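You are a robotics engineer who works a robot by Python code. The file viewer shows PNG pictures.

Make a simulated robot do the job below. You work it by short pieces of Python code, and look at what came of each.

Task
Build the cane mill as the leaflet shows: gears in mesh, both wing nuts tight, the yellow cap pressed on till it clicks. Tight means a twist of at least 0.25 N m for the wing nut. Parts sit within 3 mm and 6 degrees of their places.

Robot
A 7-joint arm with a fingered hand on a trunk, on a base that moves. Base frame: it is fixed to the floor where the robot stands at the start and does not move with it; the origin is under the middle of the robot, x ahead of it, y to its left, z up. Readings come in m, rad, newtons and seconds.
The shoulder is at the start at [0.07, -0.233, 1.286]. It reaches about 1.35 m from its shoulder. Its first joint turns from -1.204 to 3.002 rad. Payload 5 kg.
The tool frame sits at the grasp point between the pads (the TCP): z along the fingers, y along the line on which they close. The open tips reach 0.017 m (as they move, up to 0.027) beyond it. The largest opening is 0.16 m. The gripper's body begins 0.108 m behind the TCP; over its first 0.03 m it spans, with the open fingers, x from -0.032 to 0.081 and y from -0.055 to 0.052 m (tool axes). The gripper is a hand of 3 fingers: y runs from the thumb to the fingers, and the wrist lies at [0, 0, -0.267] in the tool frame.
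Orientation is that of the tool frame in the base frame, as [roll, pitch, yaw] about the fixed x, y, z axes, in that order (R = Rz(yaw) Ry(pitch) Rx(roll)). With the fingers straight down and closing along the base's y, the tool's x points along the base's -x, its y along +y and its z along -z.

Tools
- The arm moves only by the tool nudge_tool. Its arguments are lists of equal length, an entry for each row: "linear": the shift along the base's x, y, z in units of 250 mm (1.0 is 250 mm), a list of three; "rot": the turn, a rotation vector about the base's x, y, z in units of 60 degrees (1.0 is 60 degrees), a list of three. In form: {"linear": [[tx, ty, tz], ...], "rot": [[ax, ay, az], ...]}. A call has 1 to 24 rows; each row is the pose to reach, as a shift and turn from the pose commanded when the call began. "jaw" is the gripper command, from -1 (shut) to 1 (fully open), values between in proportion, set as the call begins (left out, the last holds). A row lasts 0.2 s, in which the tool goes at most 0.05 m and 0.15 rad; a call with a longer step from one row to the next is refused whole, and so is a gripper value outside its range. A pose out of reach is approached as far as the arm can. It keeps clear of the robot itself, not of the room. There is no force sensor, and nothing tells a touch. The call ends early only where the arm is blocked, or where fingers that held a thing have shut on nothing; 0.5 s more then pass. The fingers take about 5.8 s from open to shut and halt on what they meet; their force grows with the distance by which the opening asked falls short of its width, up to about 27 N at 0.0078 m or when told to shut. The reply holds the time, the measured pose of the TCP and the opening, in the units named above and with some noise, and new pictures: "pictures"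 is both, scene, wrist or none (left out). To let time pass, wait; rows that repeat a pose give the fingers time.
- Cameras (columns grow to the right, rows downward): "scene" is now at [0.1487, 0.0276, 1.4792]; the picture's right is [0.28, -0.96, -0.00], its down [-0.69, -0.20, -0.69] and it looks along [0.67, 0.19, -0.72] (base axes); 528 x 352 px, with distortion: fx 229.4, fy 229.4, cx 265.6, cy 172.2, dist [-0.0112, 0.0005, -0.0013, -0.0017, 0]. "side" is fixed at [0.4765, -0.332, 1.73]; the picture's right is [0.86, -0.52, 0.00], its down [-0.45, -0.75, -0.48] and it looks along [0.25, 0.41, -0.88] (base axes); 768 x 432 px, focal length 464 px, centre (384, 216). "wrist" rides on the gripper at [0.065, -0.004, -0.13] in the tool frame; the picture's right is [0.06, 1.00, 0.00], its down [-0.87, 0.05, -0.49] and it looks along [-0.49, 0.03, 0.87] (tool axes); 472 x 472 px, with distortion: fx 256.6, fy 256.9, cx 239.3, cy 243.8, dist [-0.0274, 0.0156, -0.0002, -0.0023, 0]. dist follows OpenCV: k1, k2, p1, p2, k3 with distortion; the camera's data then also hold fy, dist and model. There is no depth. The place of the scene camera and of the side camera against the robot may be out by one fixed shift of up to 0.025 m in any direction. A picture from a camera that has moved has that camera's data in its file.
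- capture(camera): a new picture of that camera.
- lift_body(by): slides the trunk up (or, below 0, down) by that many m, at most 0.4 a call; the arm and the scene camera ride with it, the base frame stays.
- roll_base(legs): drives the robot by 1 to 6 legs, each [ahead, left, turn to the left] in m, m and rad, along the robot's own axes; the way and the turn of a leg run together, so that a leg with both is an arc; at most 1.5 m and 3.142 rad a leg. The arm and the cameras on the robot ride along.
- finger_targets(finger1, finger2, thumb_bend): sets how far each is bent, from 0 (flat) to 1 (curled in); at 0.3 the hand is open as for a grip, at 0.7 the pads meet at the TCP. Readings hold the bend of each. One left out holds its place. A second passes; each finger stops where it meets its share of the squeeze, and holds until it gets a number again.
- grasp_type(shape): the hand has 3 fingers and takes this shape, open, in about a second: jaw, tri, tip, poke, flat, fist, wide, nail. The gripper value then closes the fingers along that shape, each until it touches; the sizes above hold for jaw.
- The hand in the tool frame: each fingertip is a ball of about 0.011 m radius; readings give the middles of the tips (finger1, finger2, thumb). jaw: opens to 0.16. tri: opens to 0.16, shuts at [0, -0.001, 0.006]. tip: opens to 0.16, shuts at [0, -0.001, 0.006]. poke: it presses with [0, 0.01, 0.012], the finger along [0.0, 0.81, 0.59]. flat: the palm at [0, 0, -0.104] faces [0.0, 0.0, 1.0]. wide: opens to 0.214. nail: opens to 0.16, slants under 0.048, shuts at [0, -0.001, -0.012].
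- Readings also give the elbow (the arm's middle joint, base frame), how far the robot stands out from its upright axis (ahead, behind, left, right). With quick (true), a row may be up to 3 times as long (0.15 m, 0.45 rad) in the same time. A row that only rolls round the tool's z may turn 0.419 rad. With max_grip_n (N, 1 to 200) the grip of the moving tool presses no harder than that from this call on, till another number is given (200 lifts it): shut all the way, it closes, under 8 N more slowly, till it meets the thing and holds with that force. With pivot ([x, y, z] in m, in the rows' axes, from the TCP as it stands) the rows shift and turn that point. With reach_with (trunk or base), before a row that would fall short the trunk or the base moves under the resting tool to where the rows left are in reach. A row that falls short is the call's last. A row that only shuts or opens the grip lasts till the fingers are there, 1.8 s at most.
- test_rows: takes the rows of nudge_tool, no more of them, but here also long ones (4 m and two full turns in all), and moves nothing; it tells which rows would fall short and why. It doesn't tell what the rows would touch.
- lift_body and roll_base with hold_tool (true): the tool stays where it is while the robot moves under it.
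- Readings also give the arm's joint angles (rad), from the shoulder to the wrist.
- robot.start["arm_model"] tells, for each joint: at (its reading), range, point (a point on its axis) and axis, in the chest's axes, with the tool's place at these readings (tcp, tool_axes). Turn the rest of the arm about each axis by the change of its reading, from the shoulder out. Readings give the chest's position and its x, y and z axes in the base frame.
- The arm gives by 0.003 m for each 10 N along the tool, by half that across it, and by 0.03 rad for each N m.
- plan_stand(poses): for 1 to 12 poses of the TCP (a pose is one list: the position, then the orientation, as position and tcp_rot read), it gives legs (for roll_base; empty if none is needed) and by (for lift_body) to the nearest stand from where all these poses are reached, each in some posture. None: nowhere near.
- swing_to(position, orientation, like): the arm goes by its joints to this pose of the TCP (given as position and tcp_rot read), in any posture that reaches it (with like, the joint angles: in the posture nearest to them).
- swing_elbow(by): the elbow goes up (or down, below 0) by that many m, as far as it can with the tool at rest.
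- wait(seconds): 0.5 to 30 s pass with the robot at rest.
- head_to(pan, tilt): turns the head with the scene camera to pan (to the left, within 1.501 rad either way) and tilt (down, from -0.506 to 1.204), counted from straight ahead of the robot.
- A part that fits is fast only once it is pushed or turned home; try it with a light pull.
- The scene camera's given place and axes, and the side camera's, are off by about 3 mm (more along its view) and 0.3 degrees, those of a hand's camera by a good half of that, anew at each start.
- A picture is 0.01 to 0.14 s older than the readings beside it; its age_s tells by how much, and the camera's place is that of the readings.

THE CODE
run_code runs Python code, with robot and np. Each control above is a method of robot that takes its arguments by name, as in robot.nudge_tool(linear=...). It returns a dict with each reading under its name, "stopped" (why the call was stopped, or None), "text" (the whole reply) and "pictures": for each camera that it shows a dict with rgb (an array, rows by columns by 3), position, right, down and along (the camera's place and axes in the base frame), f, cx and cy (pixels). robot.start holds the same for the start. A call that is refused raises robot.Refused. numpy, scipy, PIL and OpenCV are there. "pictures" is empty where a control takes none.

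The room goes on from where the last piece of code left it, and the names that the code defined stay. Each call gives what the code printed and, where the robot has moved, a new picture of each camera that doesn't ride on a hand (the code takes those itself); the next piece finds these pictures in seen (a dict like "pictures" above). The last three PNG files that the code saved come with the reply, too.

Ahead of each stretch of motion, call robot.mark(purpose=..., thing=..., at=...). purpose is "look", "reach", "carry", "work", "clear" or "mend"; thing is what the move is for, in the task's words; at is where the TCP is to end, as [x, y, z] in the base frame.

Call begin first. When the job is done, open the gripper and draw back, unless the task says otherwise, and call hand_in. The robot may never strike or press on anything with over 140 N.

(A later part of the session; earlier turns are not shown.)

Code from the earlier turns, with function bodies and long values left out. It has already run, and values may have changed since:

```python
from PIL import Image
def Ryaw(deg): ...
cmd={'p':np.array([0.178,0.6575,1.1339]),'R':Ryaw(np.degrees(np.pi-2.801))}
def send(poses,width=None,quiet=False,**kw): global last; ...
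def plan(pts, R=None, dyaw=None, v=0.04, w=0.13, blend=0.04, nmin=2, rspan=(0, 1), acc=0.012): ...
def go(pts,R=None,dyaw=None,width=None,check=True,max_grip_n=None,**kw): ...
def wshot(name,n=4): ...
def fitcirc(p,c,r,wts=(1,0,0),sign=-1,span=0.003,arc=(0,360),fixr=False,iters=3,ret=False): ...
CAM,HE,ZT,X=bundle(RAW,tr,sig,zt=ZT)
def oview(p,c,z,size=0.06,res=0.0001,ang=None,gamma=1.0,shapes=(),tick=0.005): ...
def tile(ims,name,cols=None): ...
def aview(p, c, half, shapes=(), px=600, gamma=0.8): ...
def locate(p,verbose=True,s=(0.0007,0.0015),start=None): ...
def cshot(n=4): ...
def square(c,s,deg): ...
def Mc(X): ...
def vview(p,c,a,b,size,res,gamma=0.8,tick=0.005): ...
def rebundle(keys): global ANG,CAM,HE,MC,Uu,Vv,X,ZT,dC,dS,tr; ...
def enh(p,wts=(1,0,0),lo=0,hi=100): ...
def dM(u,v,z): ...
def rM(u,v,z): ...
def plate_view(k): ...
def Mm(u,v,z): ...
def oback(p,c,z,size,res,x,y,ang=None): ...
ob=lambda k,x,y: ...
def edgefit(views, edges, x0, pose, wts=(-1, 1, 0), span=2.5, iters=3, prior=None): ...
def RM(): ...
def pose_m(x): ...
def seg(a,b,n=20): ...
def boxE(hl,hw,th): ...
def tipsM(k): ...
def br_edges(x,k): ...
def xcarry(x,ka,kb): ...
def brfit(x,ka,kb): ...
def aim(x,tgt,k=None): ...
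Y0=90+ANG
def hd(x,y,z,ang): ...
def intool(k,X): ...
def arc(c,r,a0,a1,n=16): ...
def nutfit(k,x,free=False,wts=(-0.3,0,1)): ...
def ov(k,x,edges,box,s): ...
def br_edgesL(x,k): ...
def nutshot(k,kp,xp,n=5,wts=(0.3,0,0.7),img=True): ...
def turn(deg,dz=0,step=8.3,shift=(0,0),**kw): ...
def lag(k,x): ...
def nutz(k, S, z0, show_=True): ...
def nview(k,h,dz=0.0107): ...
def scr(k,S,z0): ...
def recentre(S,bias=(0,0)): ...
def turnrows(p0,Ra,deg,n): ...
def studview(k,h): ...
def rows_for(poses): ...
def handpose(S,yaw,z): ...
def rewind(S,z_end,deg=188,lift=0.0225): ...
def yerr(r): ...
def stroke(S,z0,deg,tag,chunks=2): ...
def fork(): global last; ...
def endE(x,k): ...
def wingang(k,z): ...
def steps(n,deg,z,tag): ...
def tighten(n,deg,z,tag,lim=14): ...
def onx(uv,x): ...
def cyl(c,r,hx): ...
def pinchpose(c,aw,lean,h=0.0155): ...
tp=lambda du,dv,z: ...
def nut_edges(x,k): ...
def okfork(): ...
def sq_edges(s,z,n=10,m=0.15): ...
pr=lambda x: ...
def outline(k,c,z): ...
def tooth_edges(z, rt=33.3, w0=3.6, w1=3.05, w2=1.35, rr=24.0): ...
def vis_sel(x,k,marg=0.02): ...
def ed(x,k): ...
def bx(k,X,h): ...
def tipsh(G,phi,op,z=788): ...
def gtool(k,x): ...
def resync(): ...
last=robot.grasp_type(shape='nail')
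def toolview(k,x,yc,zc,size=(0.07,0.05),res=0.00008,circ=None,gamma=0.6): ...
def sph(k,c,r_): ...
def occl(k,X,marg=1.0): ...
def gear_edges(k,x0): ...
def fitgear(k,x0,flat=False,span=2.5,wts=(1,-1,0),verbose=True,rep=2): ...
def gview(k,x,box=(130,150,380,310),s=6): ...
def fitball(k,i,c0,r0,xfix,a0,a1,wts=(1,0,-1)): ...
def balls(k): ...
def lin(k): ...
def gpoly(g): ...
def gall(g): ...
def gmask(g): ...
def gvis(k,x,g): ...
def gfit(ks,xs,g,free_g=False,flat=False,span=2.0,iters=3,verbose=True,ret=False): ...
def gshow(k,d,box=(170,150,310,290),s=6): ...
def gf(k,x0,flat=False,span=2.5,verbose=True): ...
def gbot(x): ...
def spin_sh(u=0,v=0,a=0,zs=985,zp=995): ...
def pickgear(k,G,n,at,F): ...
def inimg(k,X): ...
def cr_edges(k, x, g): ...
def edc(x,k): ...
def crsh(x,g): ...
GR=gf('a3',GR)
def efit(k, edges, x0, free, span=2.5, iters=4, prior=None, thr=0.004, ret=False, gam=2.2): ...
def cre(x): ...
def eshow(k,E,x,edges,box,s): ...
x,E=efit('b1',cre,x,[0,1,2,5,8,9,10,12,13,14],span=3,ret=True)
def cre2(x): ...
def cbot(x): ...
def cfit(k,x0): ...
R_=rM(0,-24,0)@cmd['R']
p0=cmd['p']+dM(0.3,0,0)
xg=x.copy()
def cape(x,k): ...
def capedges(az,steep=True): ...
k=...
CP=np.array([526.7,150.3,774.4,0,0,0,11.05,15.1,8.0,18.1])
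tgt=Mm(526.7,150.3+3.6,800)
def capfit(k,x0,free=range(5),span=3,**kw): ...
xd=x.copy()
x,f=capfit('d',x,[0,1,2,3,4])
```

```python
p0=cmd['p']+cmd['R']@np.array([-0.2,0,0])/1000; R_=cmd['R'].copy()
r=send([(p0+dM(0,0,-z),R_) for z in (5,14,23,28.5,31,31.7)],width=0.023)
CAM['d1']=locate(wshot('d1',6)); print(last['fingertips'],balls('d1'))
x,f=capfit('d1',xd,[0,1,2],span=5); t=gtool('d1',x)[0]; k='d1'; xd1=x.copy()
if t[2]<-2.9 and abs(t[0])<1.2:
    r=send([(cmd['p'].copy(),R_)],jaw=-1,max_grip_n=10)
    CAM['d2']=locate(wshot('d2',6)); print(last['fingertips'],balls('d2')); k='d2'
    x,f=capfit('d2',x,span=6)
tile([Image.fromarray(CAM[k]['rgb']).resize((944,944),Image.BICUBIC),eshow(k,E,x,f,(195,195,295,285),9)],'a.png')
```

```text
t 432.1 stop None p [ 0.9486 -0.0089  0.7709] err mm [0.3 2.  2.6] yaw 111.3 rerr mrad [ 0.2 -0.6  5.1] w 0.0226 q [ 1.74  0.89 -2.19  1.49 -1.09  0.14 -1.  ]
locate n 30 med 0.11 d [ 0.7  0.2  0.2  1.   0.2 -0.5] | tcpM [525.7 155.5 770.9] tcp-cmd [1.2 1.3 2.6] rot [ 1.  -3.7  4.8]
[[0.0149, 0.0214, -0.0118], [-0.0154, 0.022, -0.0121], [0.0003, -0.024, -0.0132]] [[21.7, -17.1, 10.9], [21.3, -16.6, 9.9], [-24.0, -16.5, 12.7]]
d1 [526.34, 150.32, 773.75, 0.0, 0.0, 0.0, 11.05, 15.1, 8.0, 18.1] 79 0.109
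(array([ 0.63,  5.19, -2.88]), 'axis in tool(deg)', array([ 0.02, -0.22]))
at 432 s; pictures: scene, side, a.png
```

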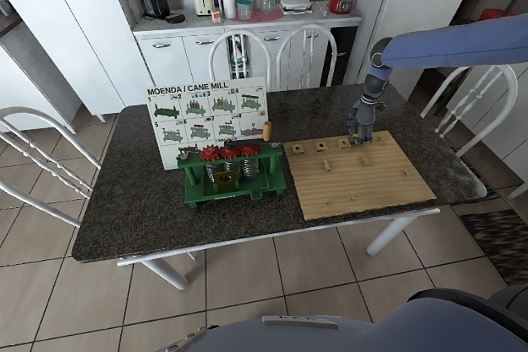

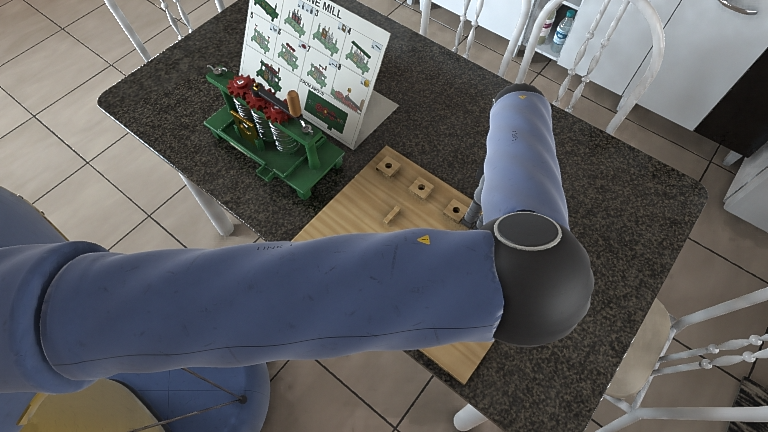

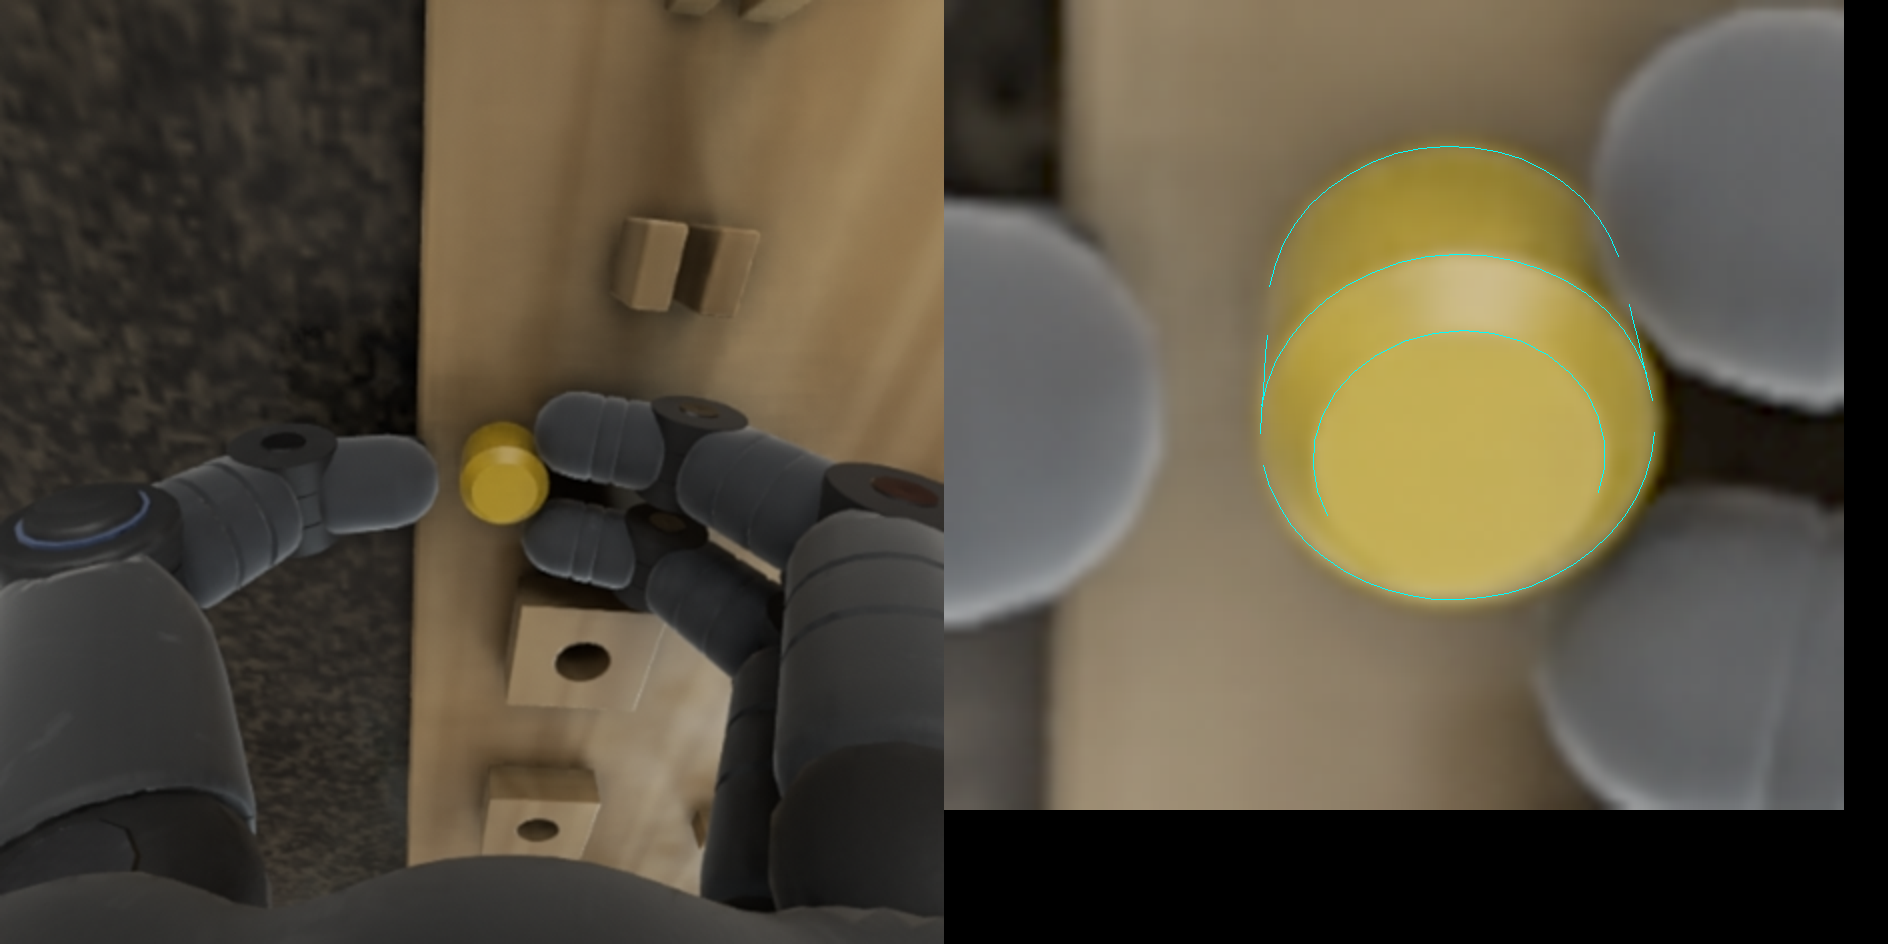

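```python
p0=cmd['p']+R_@np.array([0.4,1.8,-1.0])/1000
r=send([(p0,R_)]*4,jaw=-1,max_grip_n=10)
CAM['d2']=locate(wshot('d2',6)); print(last['fingertips'],balls('d2')); k='d2'
x,f=capfit('d2',xd1,span=6); t=gtool(k,x); xd2=x.copy(); ims=[eshow(k,E,x,f,(195,195,295,285),9)]
if t[0][2]<-2.3 and np.abs(t[2]).max()<4:
    robot.mark(purpose="carry",thing="yellow cap",at=[float(v) for v in Mm(0,3.5,981)])
    r=send([(p0+dM(0,0,z),R_) for z in (3,9,17,25,31)])
    if r['stopped']: resync()
    CAM['d3']=locate(wshot('d3',6)); print(last['fingertips'],balls('d3')); k='d3'
    x,f=capfit('d3',xcarry(xd2,'d2','d3'),span=5); ims.append(eshow(k,E,x,f,(195,195,295,285),9))
tile(ims,'a.png')
```

```text
t 433.4 stop None p [ 0.9474 -0.0112  0.7703] err mm [0.6 0.7 1. ] yaw 111.3 rerr mrad [ 0.2 -0.6  5.1] w 0.0128 q [ 1.74  0.9  -2.19  1.49 -1.09  0.13 -1.  ]
locate n 26 med 0.07 d [ 0.4 -0.6  0.8  0.4 -0.5 -0.3] | tcpM [527.  153.4 770.6] tcp-cmd [1.2 0.4 1.3] rot [-0.7 -2.1  4.6]
[[0.0152, 0.0163, -0.0124], [-0.0157, 0.0149, -0.012], [-0.0003, -0.0174, -0.0136]] [[15.9, -15.3, 10.0], [14.4, -19.5, 8.9], [-17.2, -17.9, 11.5]]
d2 [526.52, 150.61, 774.43, 2.05, 0.69, 0.0, 11.05, 15.1, 8.0, 18.1] 50 0.071
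(array([-0.46,  2.75, -3.86]), 'axis in tool(deg)', array([0.76, 1.96]))
t 434.8 stop None p [ 0.9462 -0.0106  0.7994] err mm [-0.6  1.3 -0.9] yaw 111.3 rerr mrad [ 0.9 -2.4  5.1] w 0.0103 q [ 1.78  0.91 -2.18  1.52 -1.13  0.14 -1.  ]
locate n 50 med 0.05 d [0.1 0.6 1.2 0.4 0.1 1.2] | tcpM [526.2 152.1 800.4] tcp-cmd [-0.2  0.7  0.1] rot [ 0.7 -4.3  4.6]
[[0.0148, 0.0151, -0.0113], [-0.0154, 0.0135, -0.0121], [-0.0003, -0.0174, -0.0136]] [[15.2, -15.0, 9.9], [11.2, -20.2, 6.6], [-17.1, -17.2, 11.7]]
d3 [525.84, 149.47, 804.22, 1.83, 1.43, 0.0, 11.05, 15.1, 8.0, 18.1] 45 0.091
(array([-0.34,  2.63, -3.8 ]), 'axis in tool(deg)', array([1.47, 1.59]))
at 435 s; pictures: scene, side, a.png
```

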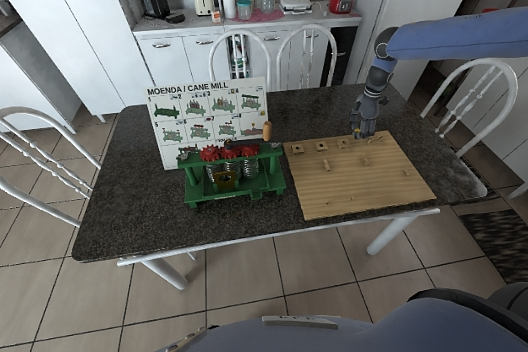

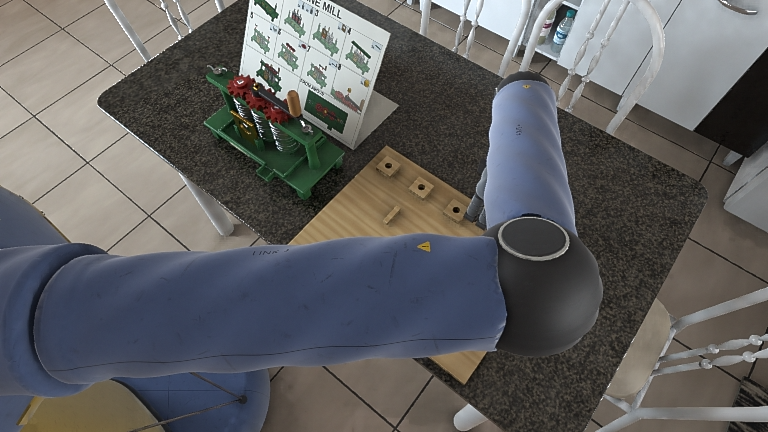

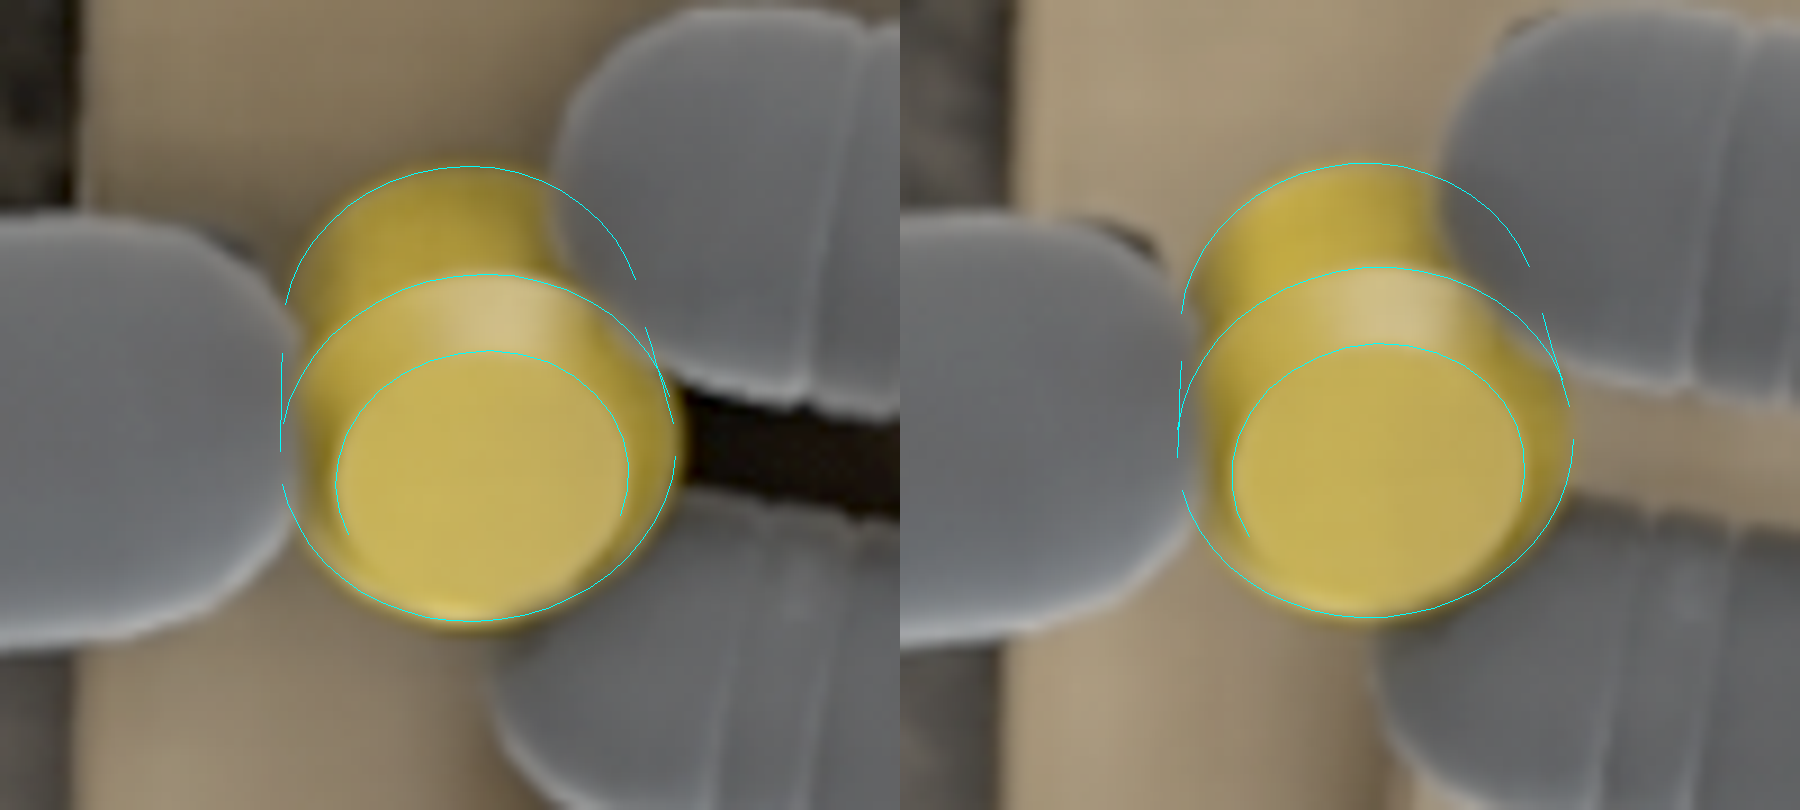

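```python
xg=x.copy()
Pt,Rt=aim(xg,[-0.2,0.2,998.5,0,0,0],'d3')
pts=[Mm(500,140,870),Mm(260,35,1062),Pt+dM(45,0,72),Pt+dM(0,0,45),Pt]
P=plan(pts,R=Rt,v=0.044,acc=0.008,blend=0.08,rspan=(0.05,0.9)); print([np.round(Mc(p)[[0,2]]).tolist() for p,_ in P])
r=go(pts,R=Rt,v=0.044,acc=0.008,blend=0.08,rspan=(0.05,0.9))
CAM['e']=locate(wshot('e',8)); k='e'; print(last['fingertips'])
x,f=capfit('e',xcarry(xg,'d3','e'),span=4)
tile([Image.fromarray(CAM[k]['rgb']).resize((944,944),Image.BICUBIC),eshow(k,E,x,f,(195,185,295,285),9)],'a.png')
tile([aview(CAM[k],Mm(0,0,988),0.014,shapes=spin_sh(-0.3,0.3,0,984.5,994.5),px=600,gamma=0.7) for k in ['W5','c4','c5']],'b.png')
```

```text
[[526.0, 804.0], [521.0, 814.0], [513.0, 832.0], [500.0, 854.0], [480.0, 881.0], [451.0, 909.0], [420.0, 934.0], [389.0, 959.0], [357.0, 984.0], [326.0, 1009.0], [293.0, 1032.0], [257.0, 1050.0], [217.0, 1060.0], [175.0, 1064.0], [134.0, 1065.0], [92.0, 1066.0], [50.0, 1064.0], [18.0, 1050.0], [3.0, 1029.0], [0.0, 1010.0], [0.0, 998.0], [0.0, 995.0]]
t 439.5 stop None p [0.6189 0.4278 0.9944] err mm [ 0.4  1.6 -0.2] yaw 111.1 rerr mrad [-0.9 -1.7 -3.3] w 0.0104 q [ 2.04  0.3  -2.    2.   -1.16  0.31  0.06]
locate n 197 med 0.05 d [ 0.5  0.5  0.1  0.9 -0.8 -1.2] | tcpM [  0.4   4.  994.9] tcp-cmd [1.3 0.3 0.3] rot [-0.2 -2.6 -2.9]
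[[0.0148, 0.0151, -0.0113], [-0.0154, 0.0135, -0.0121], [-0.0003, -0.0174, -0.0136]]
e [-0.48, 1.49, 998.41, -0.15, 0.25, -0.17, 11.05, 15.1, 8.0, 18.1] 45 0.068
(array([-0.8 ,  2.62, -3.48]), 'axis in tool(deg)', array([1.78, 1.3 ]))
at 440 s; pictures: scene, side, a.png, b.png
```

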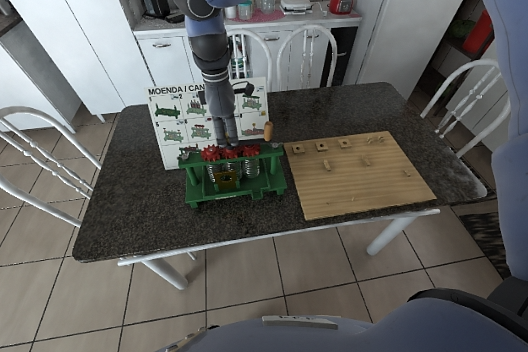

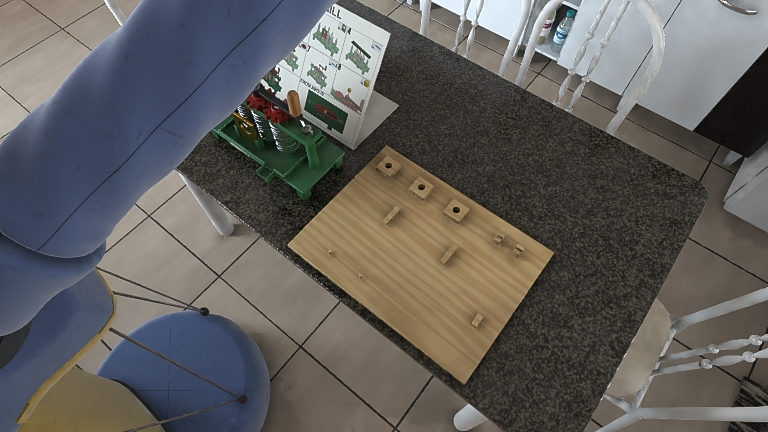

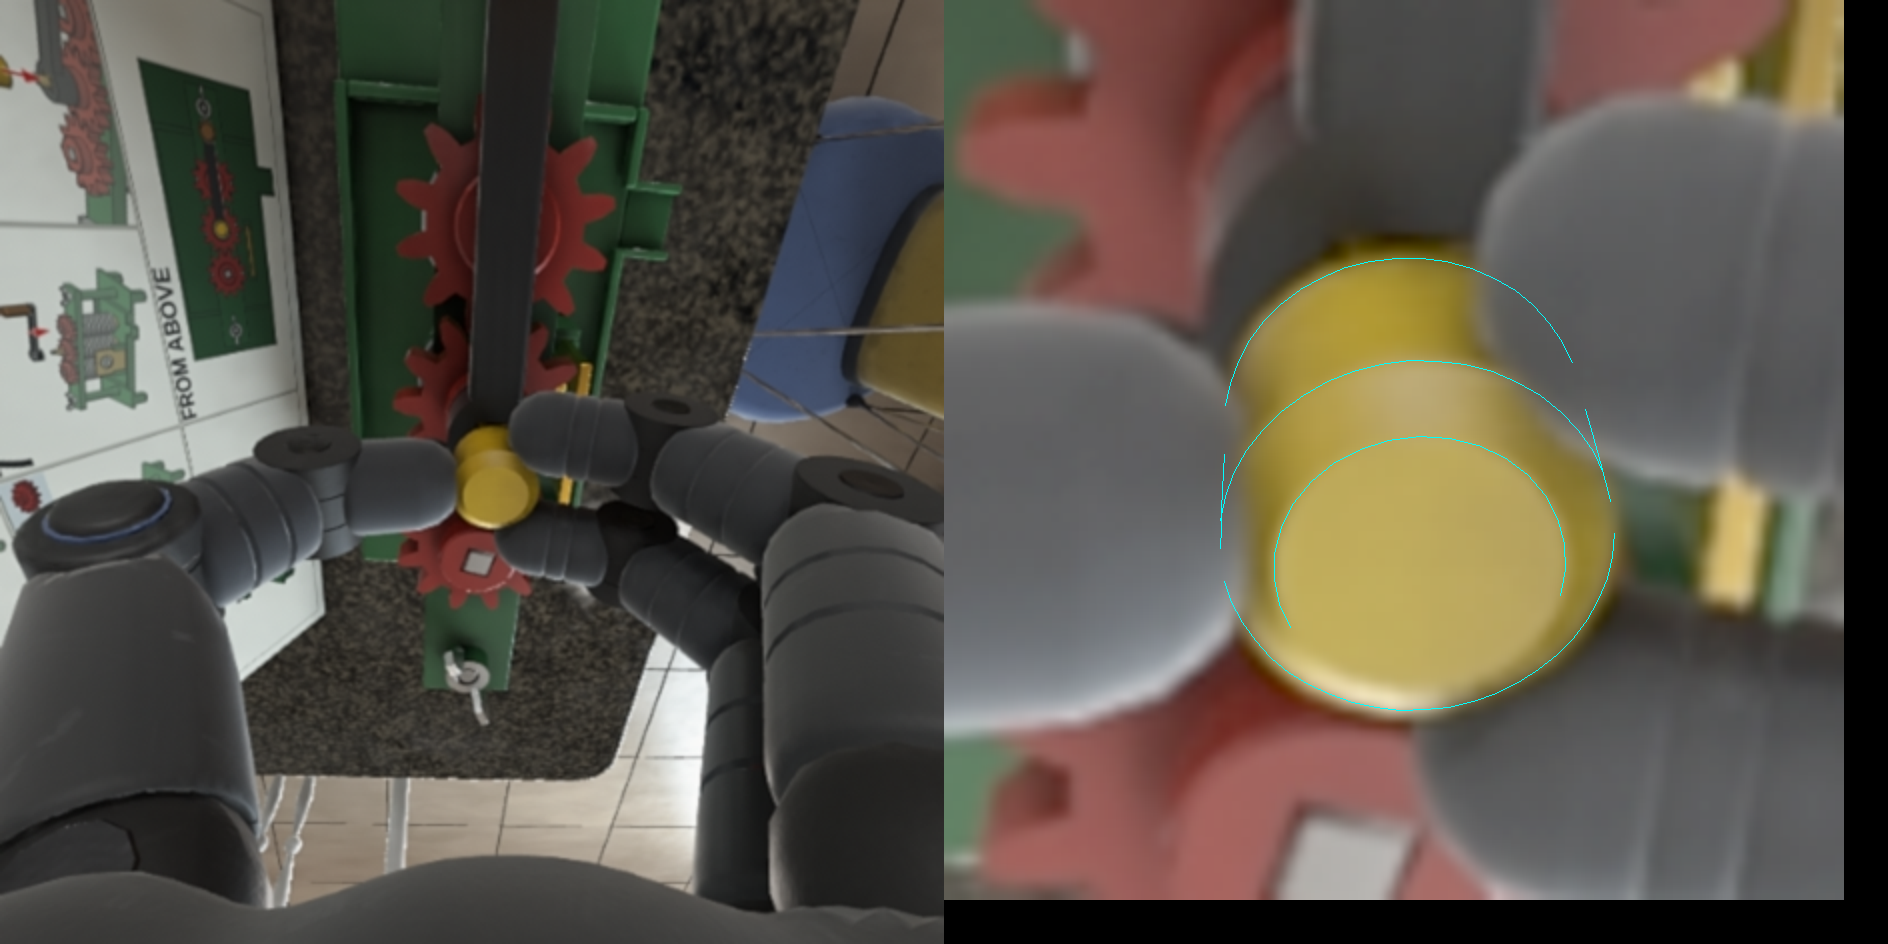

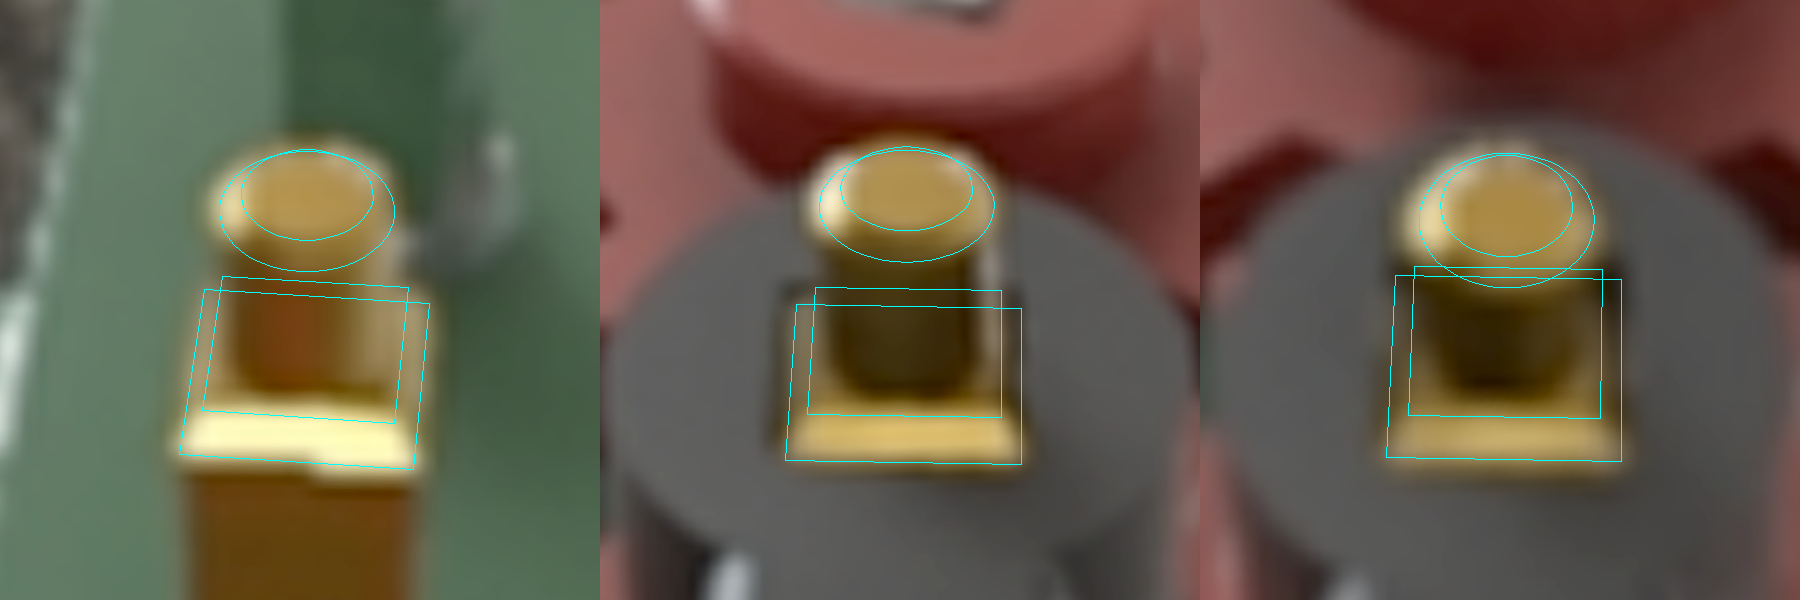

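```python
xg=x.copy(); R_=cmd['R'].copy()
p0=cmd['p']+dM(0,-1.3,0)
r=send([(p0+dM(0,0,-z),R_) for z in (1,2.3)])
CAM['e1']=locate(wshot('e1',8)); k='e1'
x,f=capfit(k,xcarry(xg,'e',k),span=3); ims=[eshow(k,E,x,f,(195,185,295,285),9)]
if np.hypot(x[0]+0.5,x[1]-0.15)<0.7:
    xg=x.copy(); p0=cmd['p']+dM(0.5*(-0.5-x[0]),0.5*(0.15-x[1]),0)
    r=send([(p0+dM(0,0,-z),R_) for z in (1.5,3.5,5.5)])
    CAM['e2']=locate(wshot('e2',8)); k='e2'; print(last['fingertips'])
    x,f=capfit(k,xcarry(xg,'e1',k),span=4); ims.append(eshow(k,E,x,f,(195,185,295,285),9))
tile(ims,'a.png')
```

```text
t 440.3 stop None p [0.6178 0.4249 0.9918] err mm [ 0.5 -0.8 -0.5] yaw 111.2 rerr mrad [-1.1 -3.9 -2.2] w 0.0104 q [ 2.04  0.3  -2.    2.01 -1.15  0.31  0.06]
locate n 192 med 0.05 d [ 0.7  0.1 -0.2  0.6  0.3 -0.1] | tcpM [  1.1   2.3 992.5] tcp-cmd [ 1.2 -0.5  0.2] rot [ 0.8 -3.  -3.2]
e1 [0.38, -0.28, 996.12, -0.42, 0.1, -0.18, 11.05, 15.1, 8.0, 18.1] 45 0.075
(array([-0.67,  2.69, -3.52]), 'axis in tool(deg)', array([1.59, 1.  ]))
at 440 s; pictures: scene, side, a.png
```

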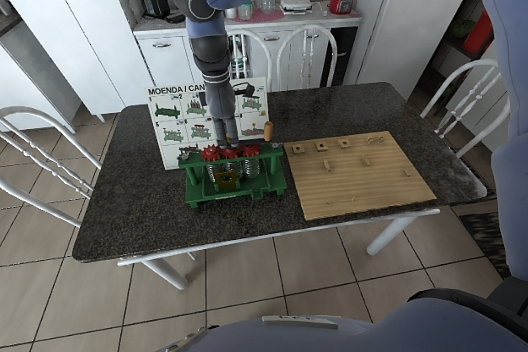

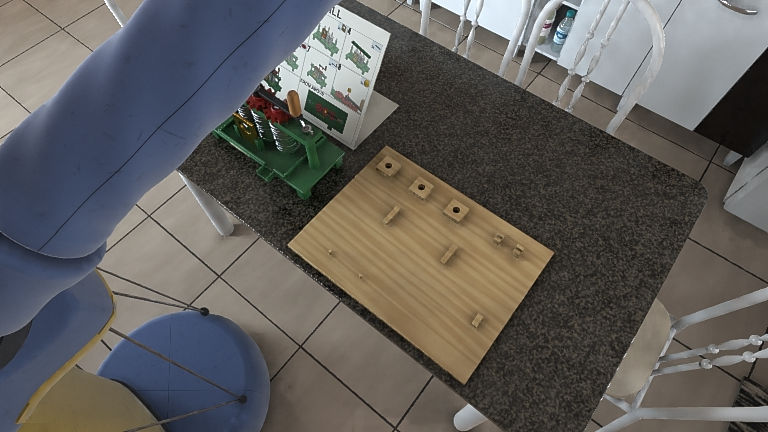

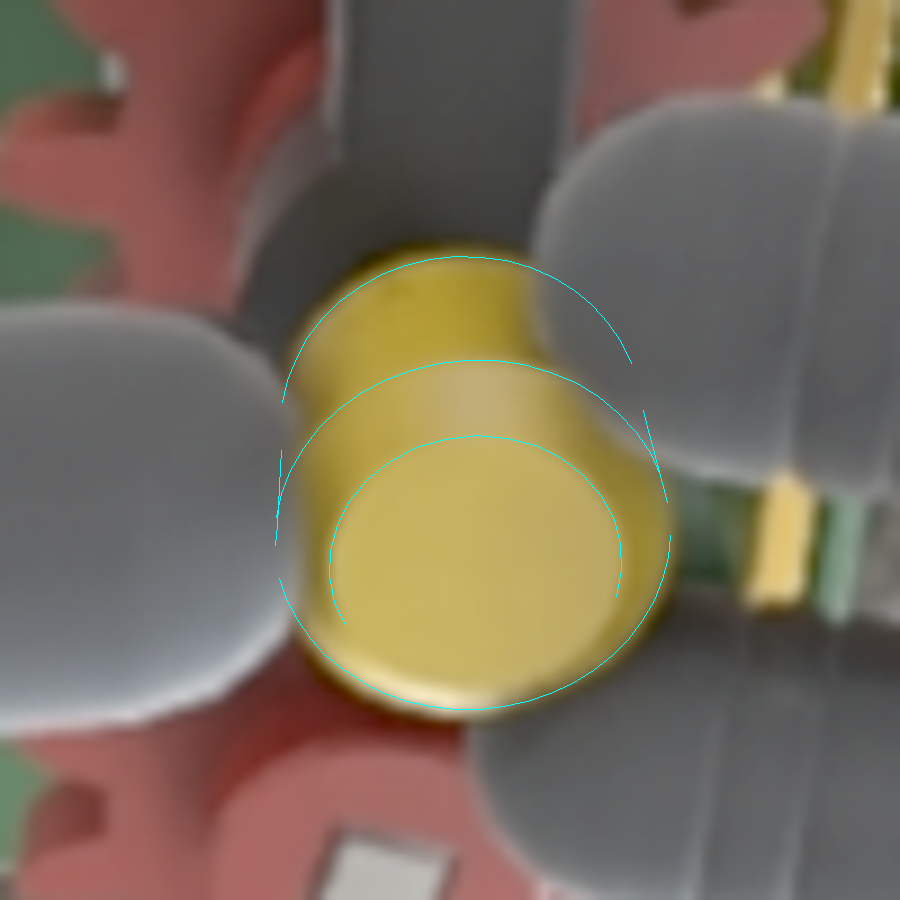

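```python
xg=x.copy(); p0=cmd['p']+dM(-0.7,0.3,0)
r=send([(p0+dM(0,0,-z),R_) for z in (0.5,2,4,6)])
CAM['e2']=locate(wshot('e2',8)); k='e2'; print(last['fingertips'])
x,f=capfit(k,xcarry(xg,'e1',k),span=4)
tile([eshow(k,E,x,f,(195,185,295,285),9)],'a.png')
```

```text
t 441.5 stop None p [0.6169 0.4279 0.987 ] err mm [-0.4  1.4  0.7] yaw 111.2 rerr mrad [-0.5 -2.6 -2.3] w 0.0104 q [ 2.03  0.3  -2.01  2.01 -1.15  0.3   0.07]
locate n 191 med 0.05 d [ 1.4 -0.5  0.  -0.7  0.7  0.3] | tcpM [ -0.4   2.5 987.5] tcp-cmd [0.7 0.2 1.2] rot [ 0.5 -2.7 -3.1]
[[0.0148, 0.0151, -0.0113], [-0.0154, 0.0135, -0.0121], [-0.0003, -0.0174, -0.0136]]
e2 [-1.18, -0.11, 991.06, -0.32, 0.01, -0.18, 11.05, 15.1, 8.0, 18.1] 44 0.071
(array([-0.69,  2.67, -3.51]), 'axis in tool(deg)', array([1.51, 1.12]))
at 442 s; pictures: scene, side, a.png
```

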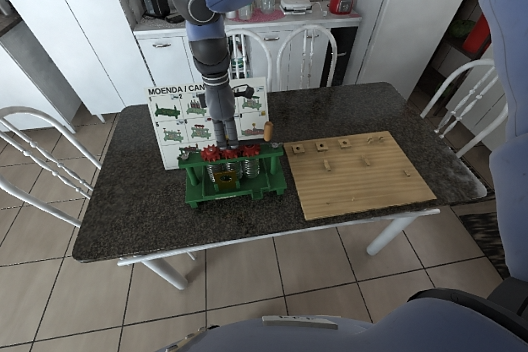

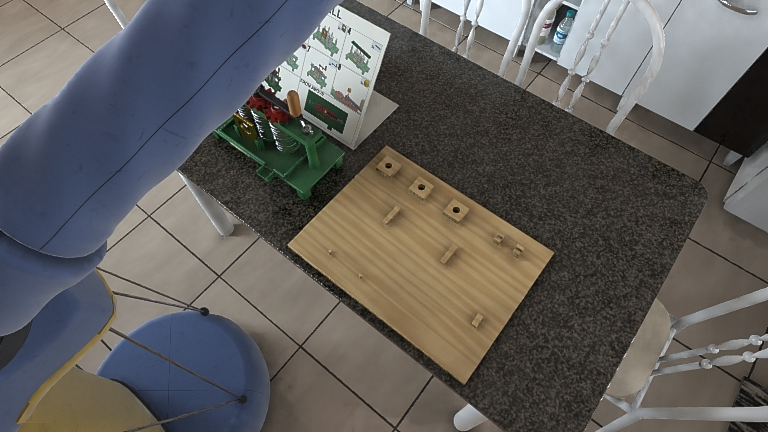

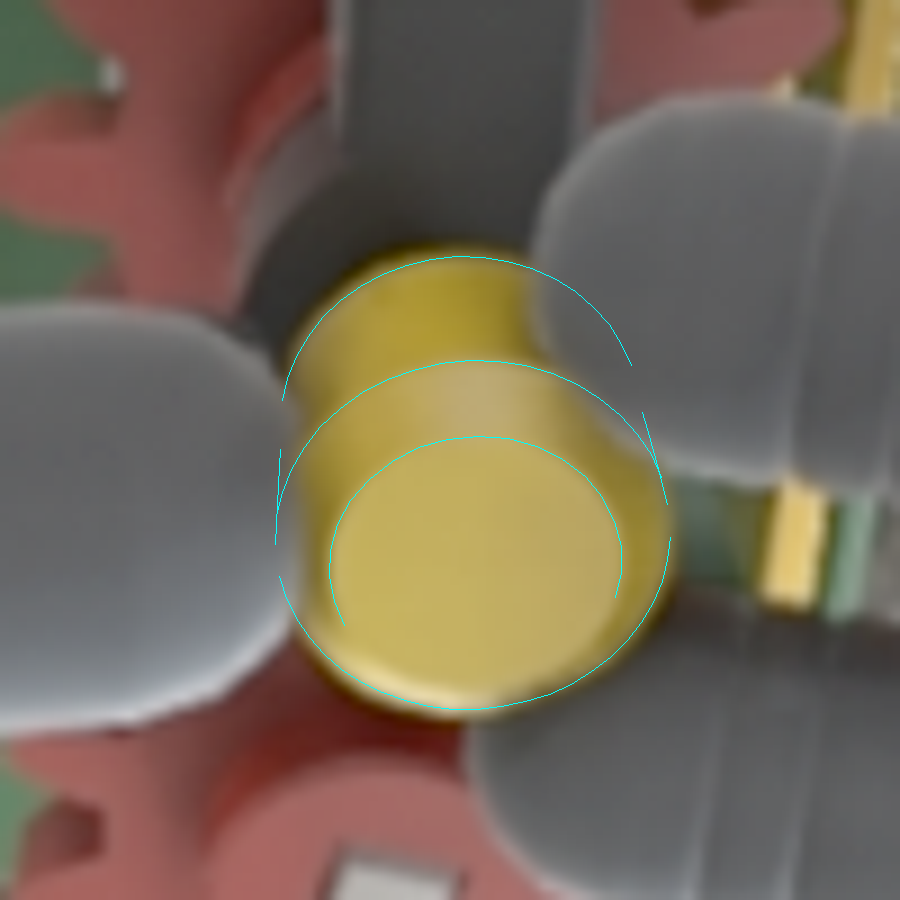

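```python
xg=x.copy(); p0=cmd['p']+dM(0.4,0.1,0)
robot.mark(purpose="work",thing="yellow cap",at=[float(v) for v in p0+dM(0,0,-7)])
r=send([(p0+dM(0,0,-z),R_) for z in (1.5,3.5,5.5,7)])
CAM['e3']=locate(wshot('e3',8)); k='e3'; print(last['fingertips'])
x,f=capfit(k,xcarry(xg,'e2',k),span=4)
tile([eshow(k,E,x,f,(195,185,295,285),9)],'a.png')
```

```text
t 443.0 stop None p [0.617  0.4279 0.9805] err mm [-0.6  1.8  1.2] yaw 111.1 rerr mrad [ 1.3 -1.9 -3.3] w 0.0107 q [ 2.02  0.3  -2.01  2.01 -1.15  0.29  0.07]
locate n 188 med 0.06 d [ 0.5 -0.5  0.8 -1.  -0.7 -0.6] | tcpM [ -0.1   2.4 981.4] tcp-cmd [0.5 0.2 2.1] rot [ 0.8 -2.7 -3. ]
[[0.0148, 0.0151, -0.0113], [-0.0154, 0.0135, -0.0121], [-0.0003, -0.0174, -0.0136]]
e3 [-0.86, -0.18, 985.44, -0.37, 0.4, -0.17, 11.05, 15.1, 8.0, 18.1] 44 0.106
(array([-0.66,  2.64, -3.97]), 'axis in tool(deg)', array([1.88, 1.07]))
at 443 s; pictures: scene, side, a.png
```

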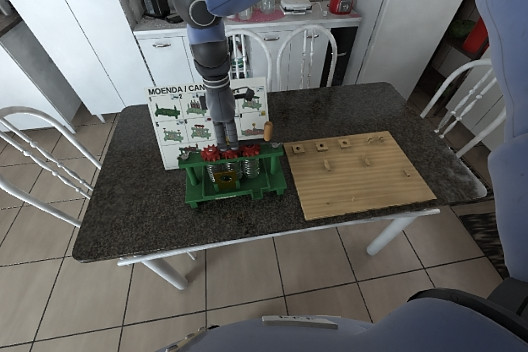

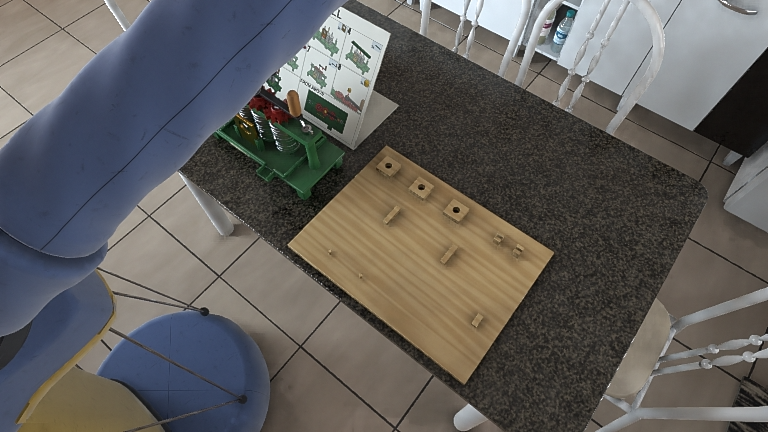

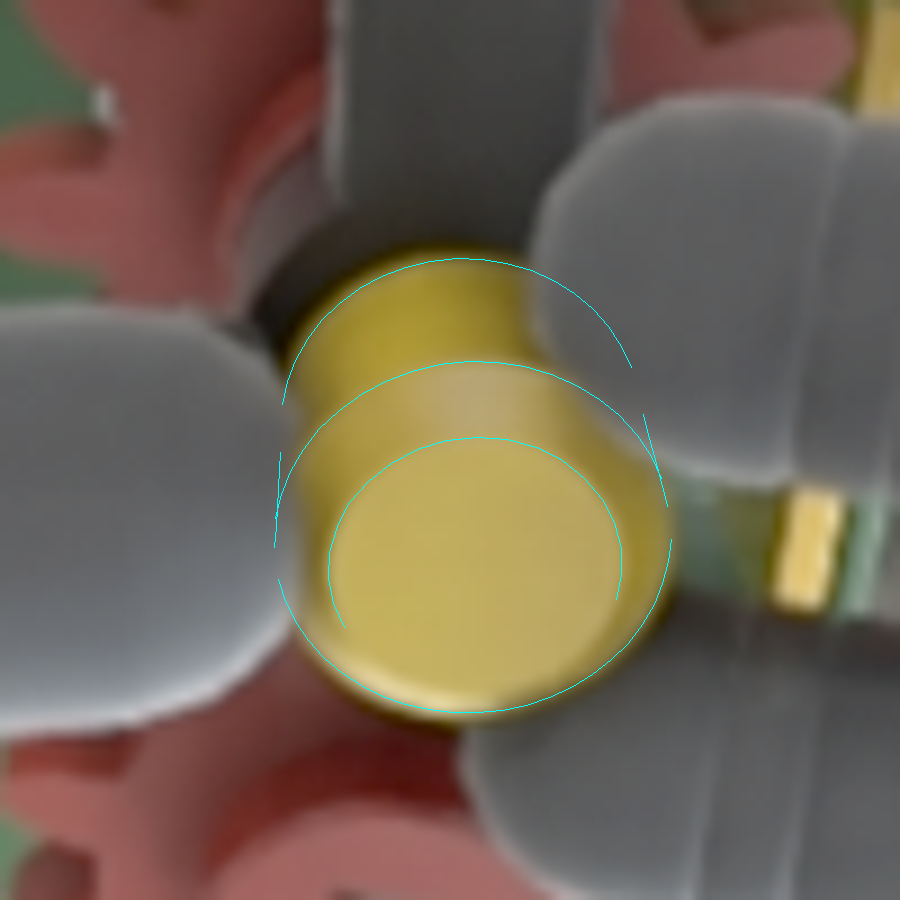

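```python
xg=x.copy(); p0=cmd['p'].copy(); pz0=p0.copy()
robot.mark(purpose="work",thing="yellow cap",at=[float(v) for v in p0+dM(0,0,-2)])
r=send([(p0+dM(0,0,-z),R_) for z in (0,0.5,2.5,5,7.5,10)],jaw=-1,max_grip_n=22)
CAM['e4']=locate(wshot('e4',8)); k='e4'; print(last['fingertips'],balls(k))
x,f=capfit(k,xg,span=5)
tile([eshow('e3',E,xg,f,(195,185,295,285),9),eshow(k,E,x,f,(195,185,295,285),9)],'a.png')
```

```text
t 444.6 stop None p [0.6192 0.428  0.9773] err mm [1.6 1.9 8. ] yaw 111.2 rerr mrad [ 2.6 -2.4 -1.2] w 0.0116 q [ 2.02  0.3  -2.02  2.   -1.14  0.29  0.06]
locate n 184 med 0.05 d [ 0.1 -1.5  0.1 -0.8 -0.4  0.9] | tcpM [ -0.5   3.1 977. ] tcp-cmd [1.1 0.8 7.7] rot [ 2.5 -2.7 -2.1]
[[0.0145, 0.0146, -0.0123], [-0.0153, 0.0122, -0.0143], [-0.0001, -0.0167, -0.0161]] [[13.7, -14.8, 9.1], [11.6, -17.9, 10.0], [-18.1, -19.8, 13.0]]
e4 [-0.9, -0.33, 984.27, -0.02, -0.12, -0.17, 11.05, 15.1, 8.0, 18.1] 43 0.06
(array([-0.25,  3.61, -7.17]), 'axis in tool(deg)', array([1.27, 1.37]))
at 445 s; pictures: scene, side, a.png
```

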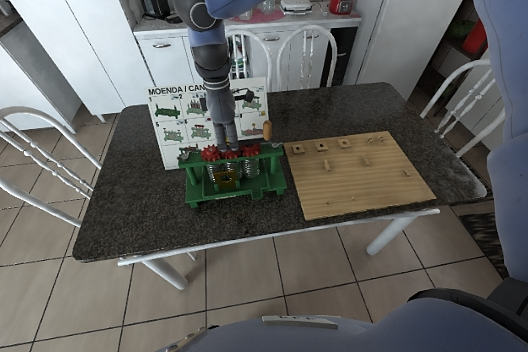

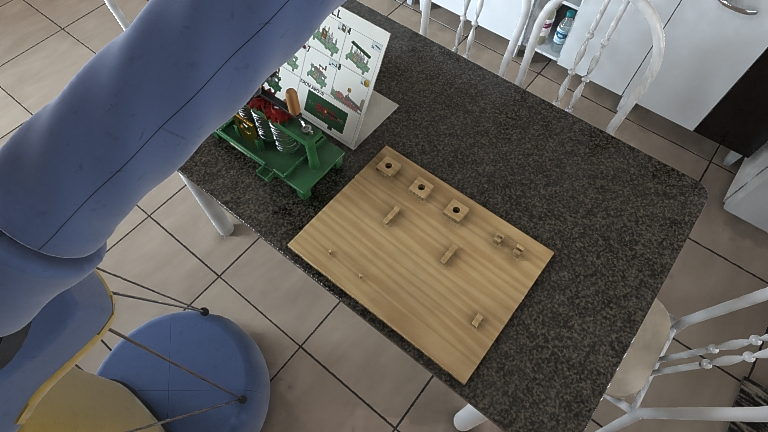

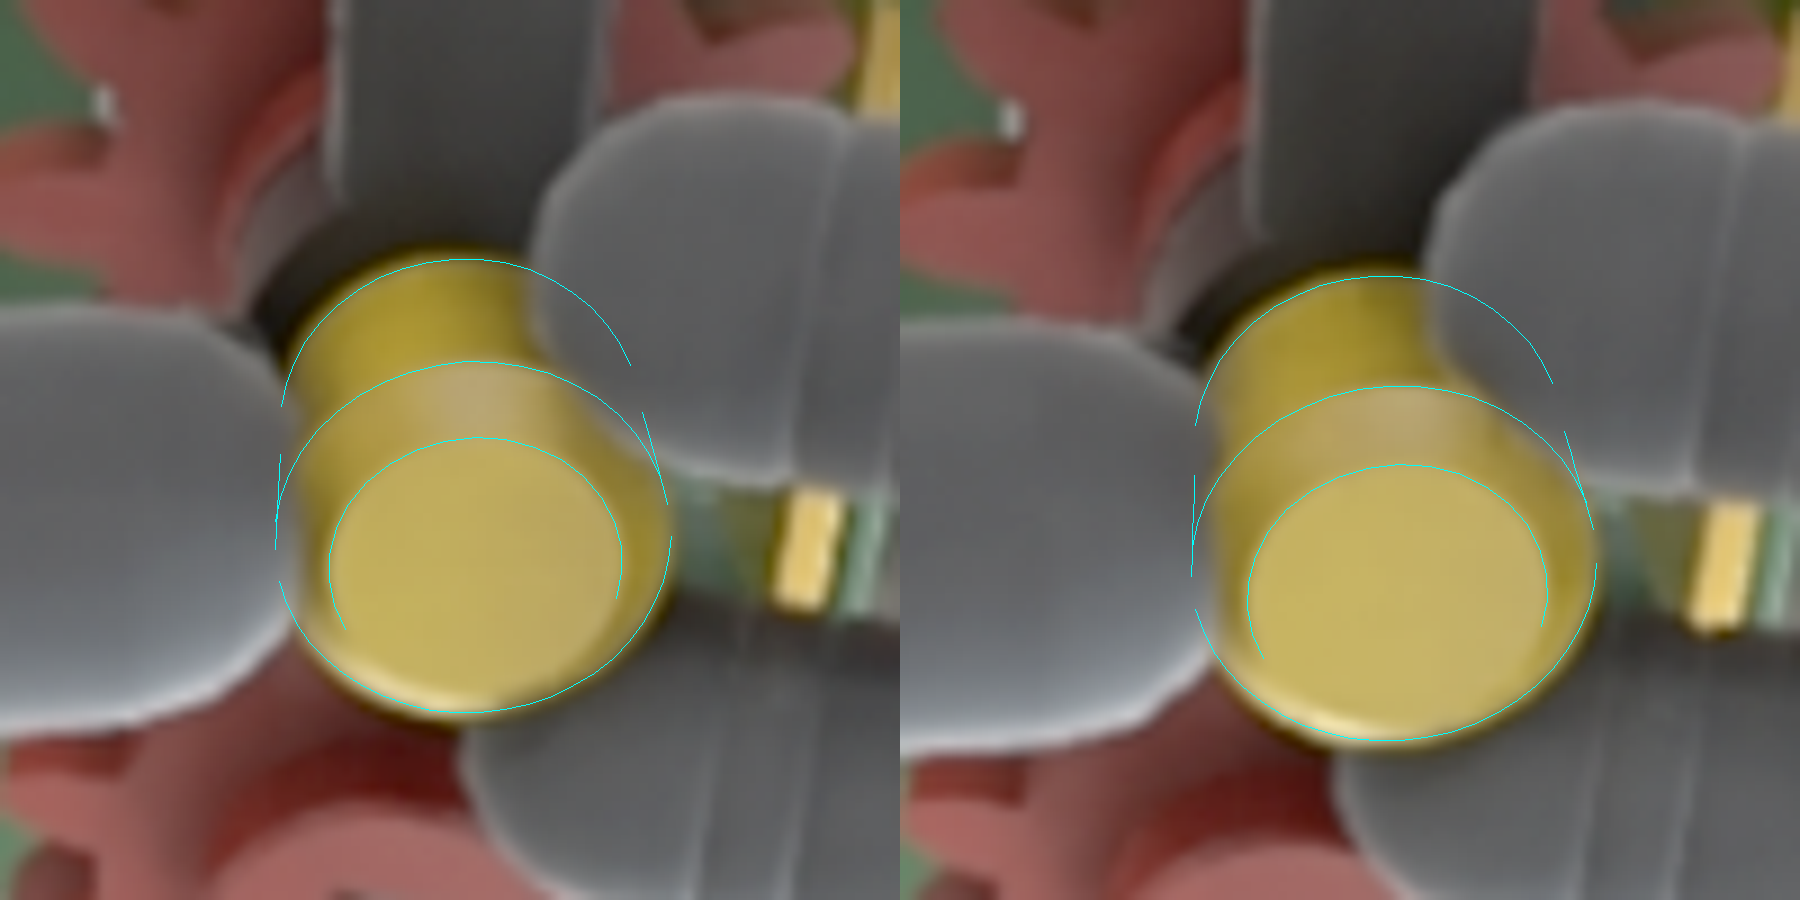

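```python
xp=x.copy(); p0=cmd['p'].copy()
r=send([(p0+dM(0,0,z),R_) for z in (4,8,11,12.3)])
CAM['e5']=locate(wshot('e5',8)); k='e5'; print(last['fingertips'],balls(k))
x,f=capfit(k,xp,span=5)
for kk in ['e3','e4','e5']: gf(kk,GR)
tile([eshow('e4',E,xp,f,(195,185,295,285),9),eshow(k,E,x,f,(195,185,295,285),9)],'a.png')
tile([oview(CAM[kk],Mm(10,5,0),0.984,0.06,0.0001,gamma=0.6) for kk in ['e3','e4','e5']],'b.png')
```

```text
t 445.8 stop None p [0.6176 0.4264 0.9821] err mm [0.  0.3 0.5] yaw 111.2 rerr mrad [ 2.6 -2.4 -1.2] w 0.0085 q [ 2.03  0.3  -2.01  2.01 -1.14  0.3   0.07]
locate n 187 med 0.05 d [0.1 0.2 0.5 1.3 0.4 1.2] | tcpM [ -0.7   1.4 982.8] tcp-cmd [-0.6  0.4  1.2] rot [ 1.4 -3.1 -3. ]
[[0.0154, 0.0149, -0.012], [-0.0153, 0.0112, -0.0123], [0.0, -0.0163, -0.0132]] [[14.2, -14.5, 9.5], [11.2, -17.9, 8.8], [-17.0, -19.8, 12.0]]
e5 [-1.35, -1.76, 987.25, 1.06, 0.59, -0.17, 11.05, 15.1, 8.0, 18.1] 41 0.068
(array([-0.57,  3.23, -4.38]), 'axis in tool(deg)', array([2.04, 2.46]))
e3 [ 57.89  -0.12 964.99   0.     0.37  15.13] 116 0.224 (array([57.54,  2.17, 17.98]), 'axis in tool(deg)', array([1.83, 1.34]), 'rel', 15.04)
e4 [ 57.82  -0.08 964.74  -0.32   0.09  15.06] 114 0.2 (array([57.97,  3.05, 13.77]), 'axis in tool(deg)', array([1.39, 1.06]), 'rel', 14.91)
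e5 [ 57.55   0.19 964.73  -1.77  -1.13  15.22] 120 0.259 (array([57.74,  0.84, 19.57]), 'axis in tool(deg)', array([-0.1 , -0.01]), 'rel', 15.08)
at 446 s; pictures: scene, side, a.png, b.png
```

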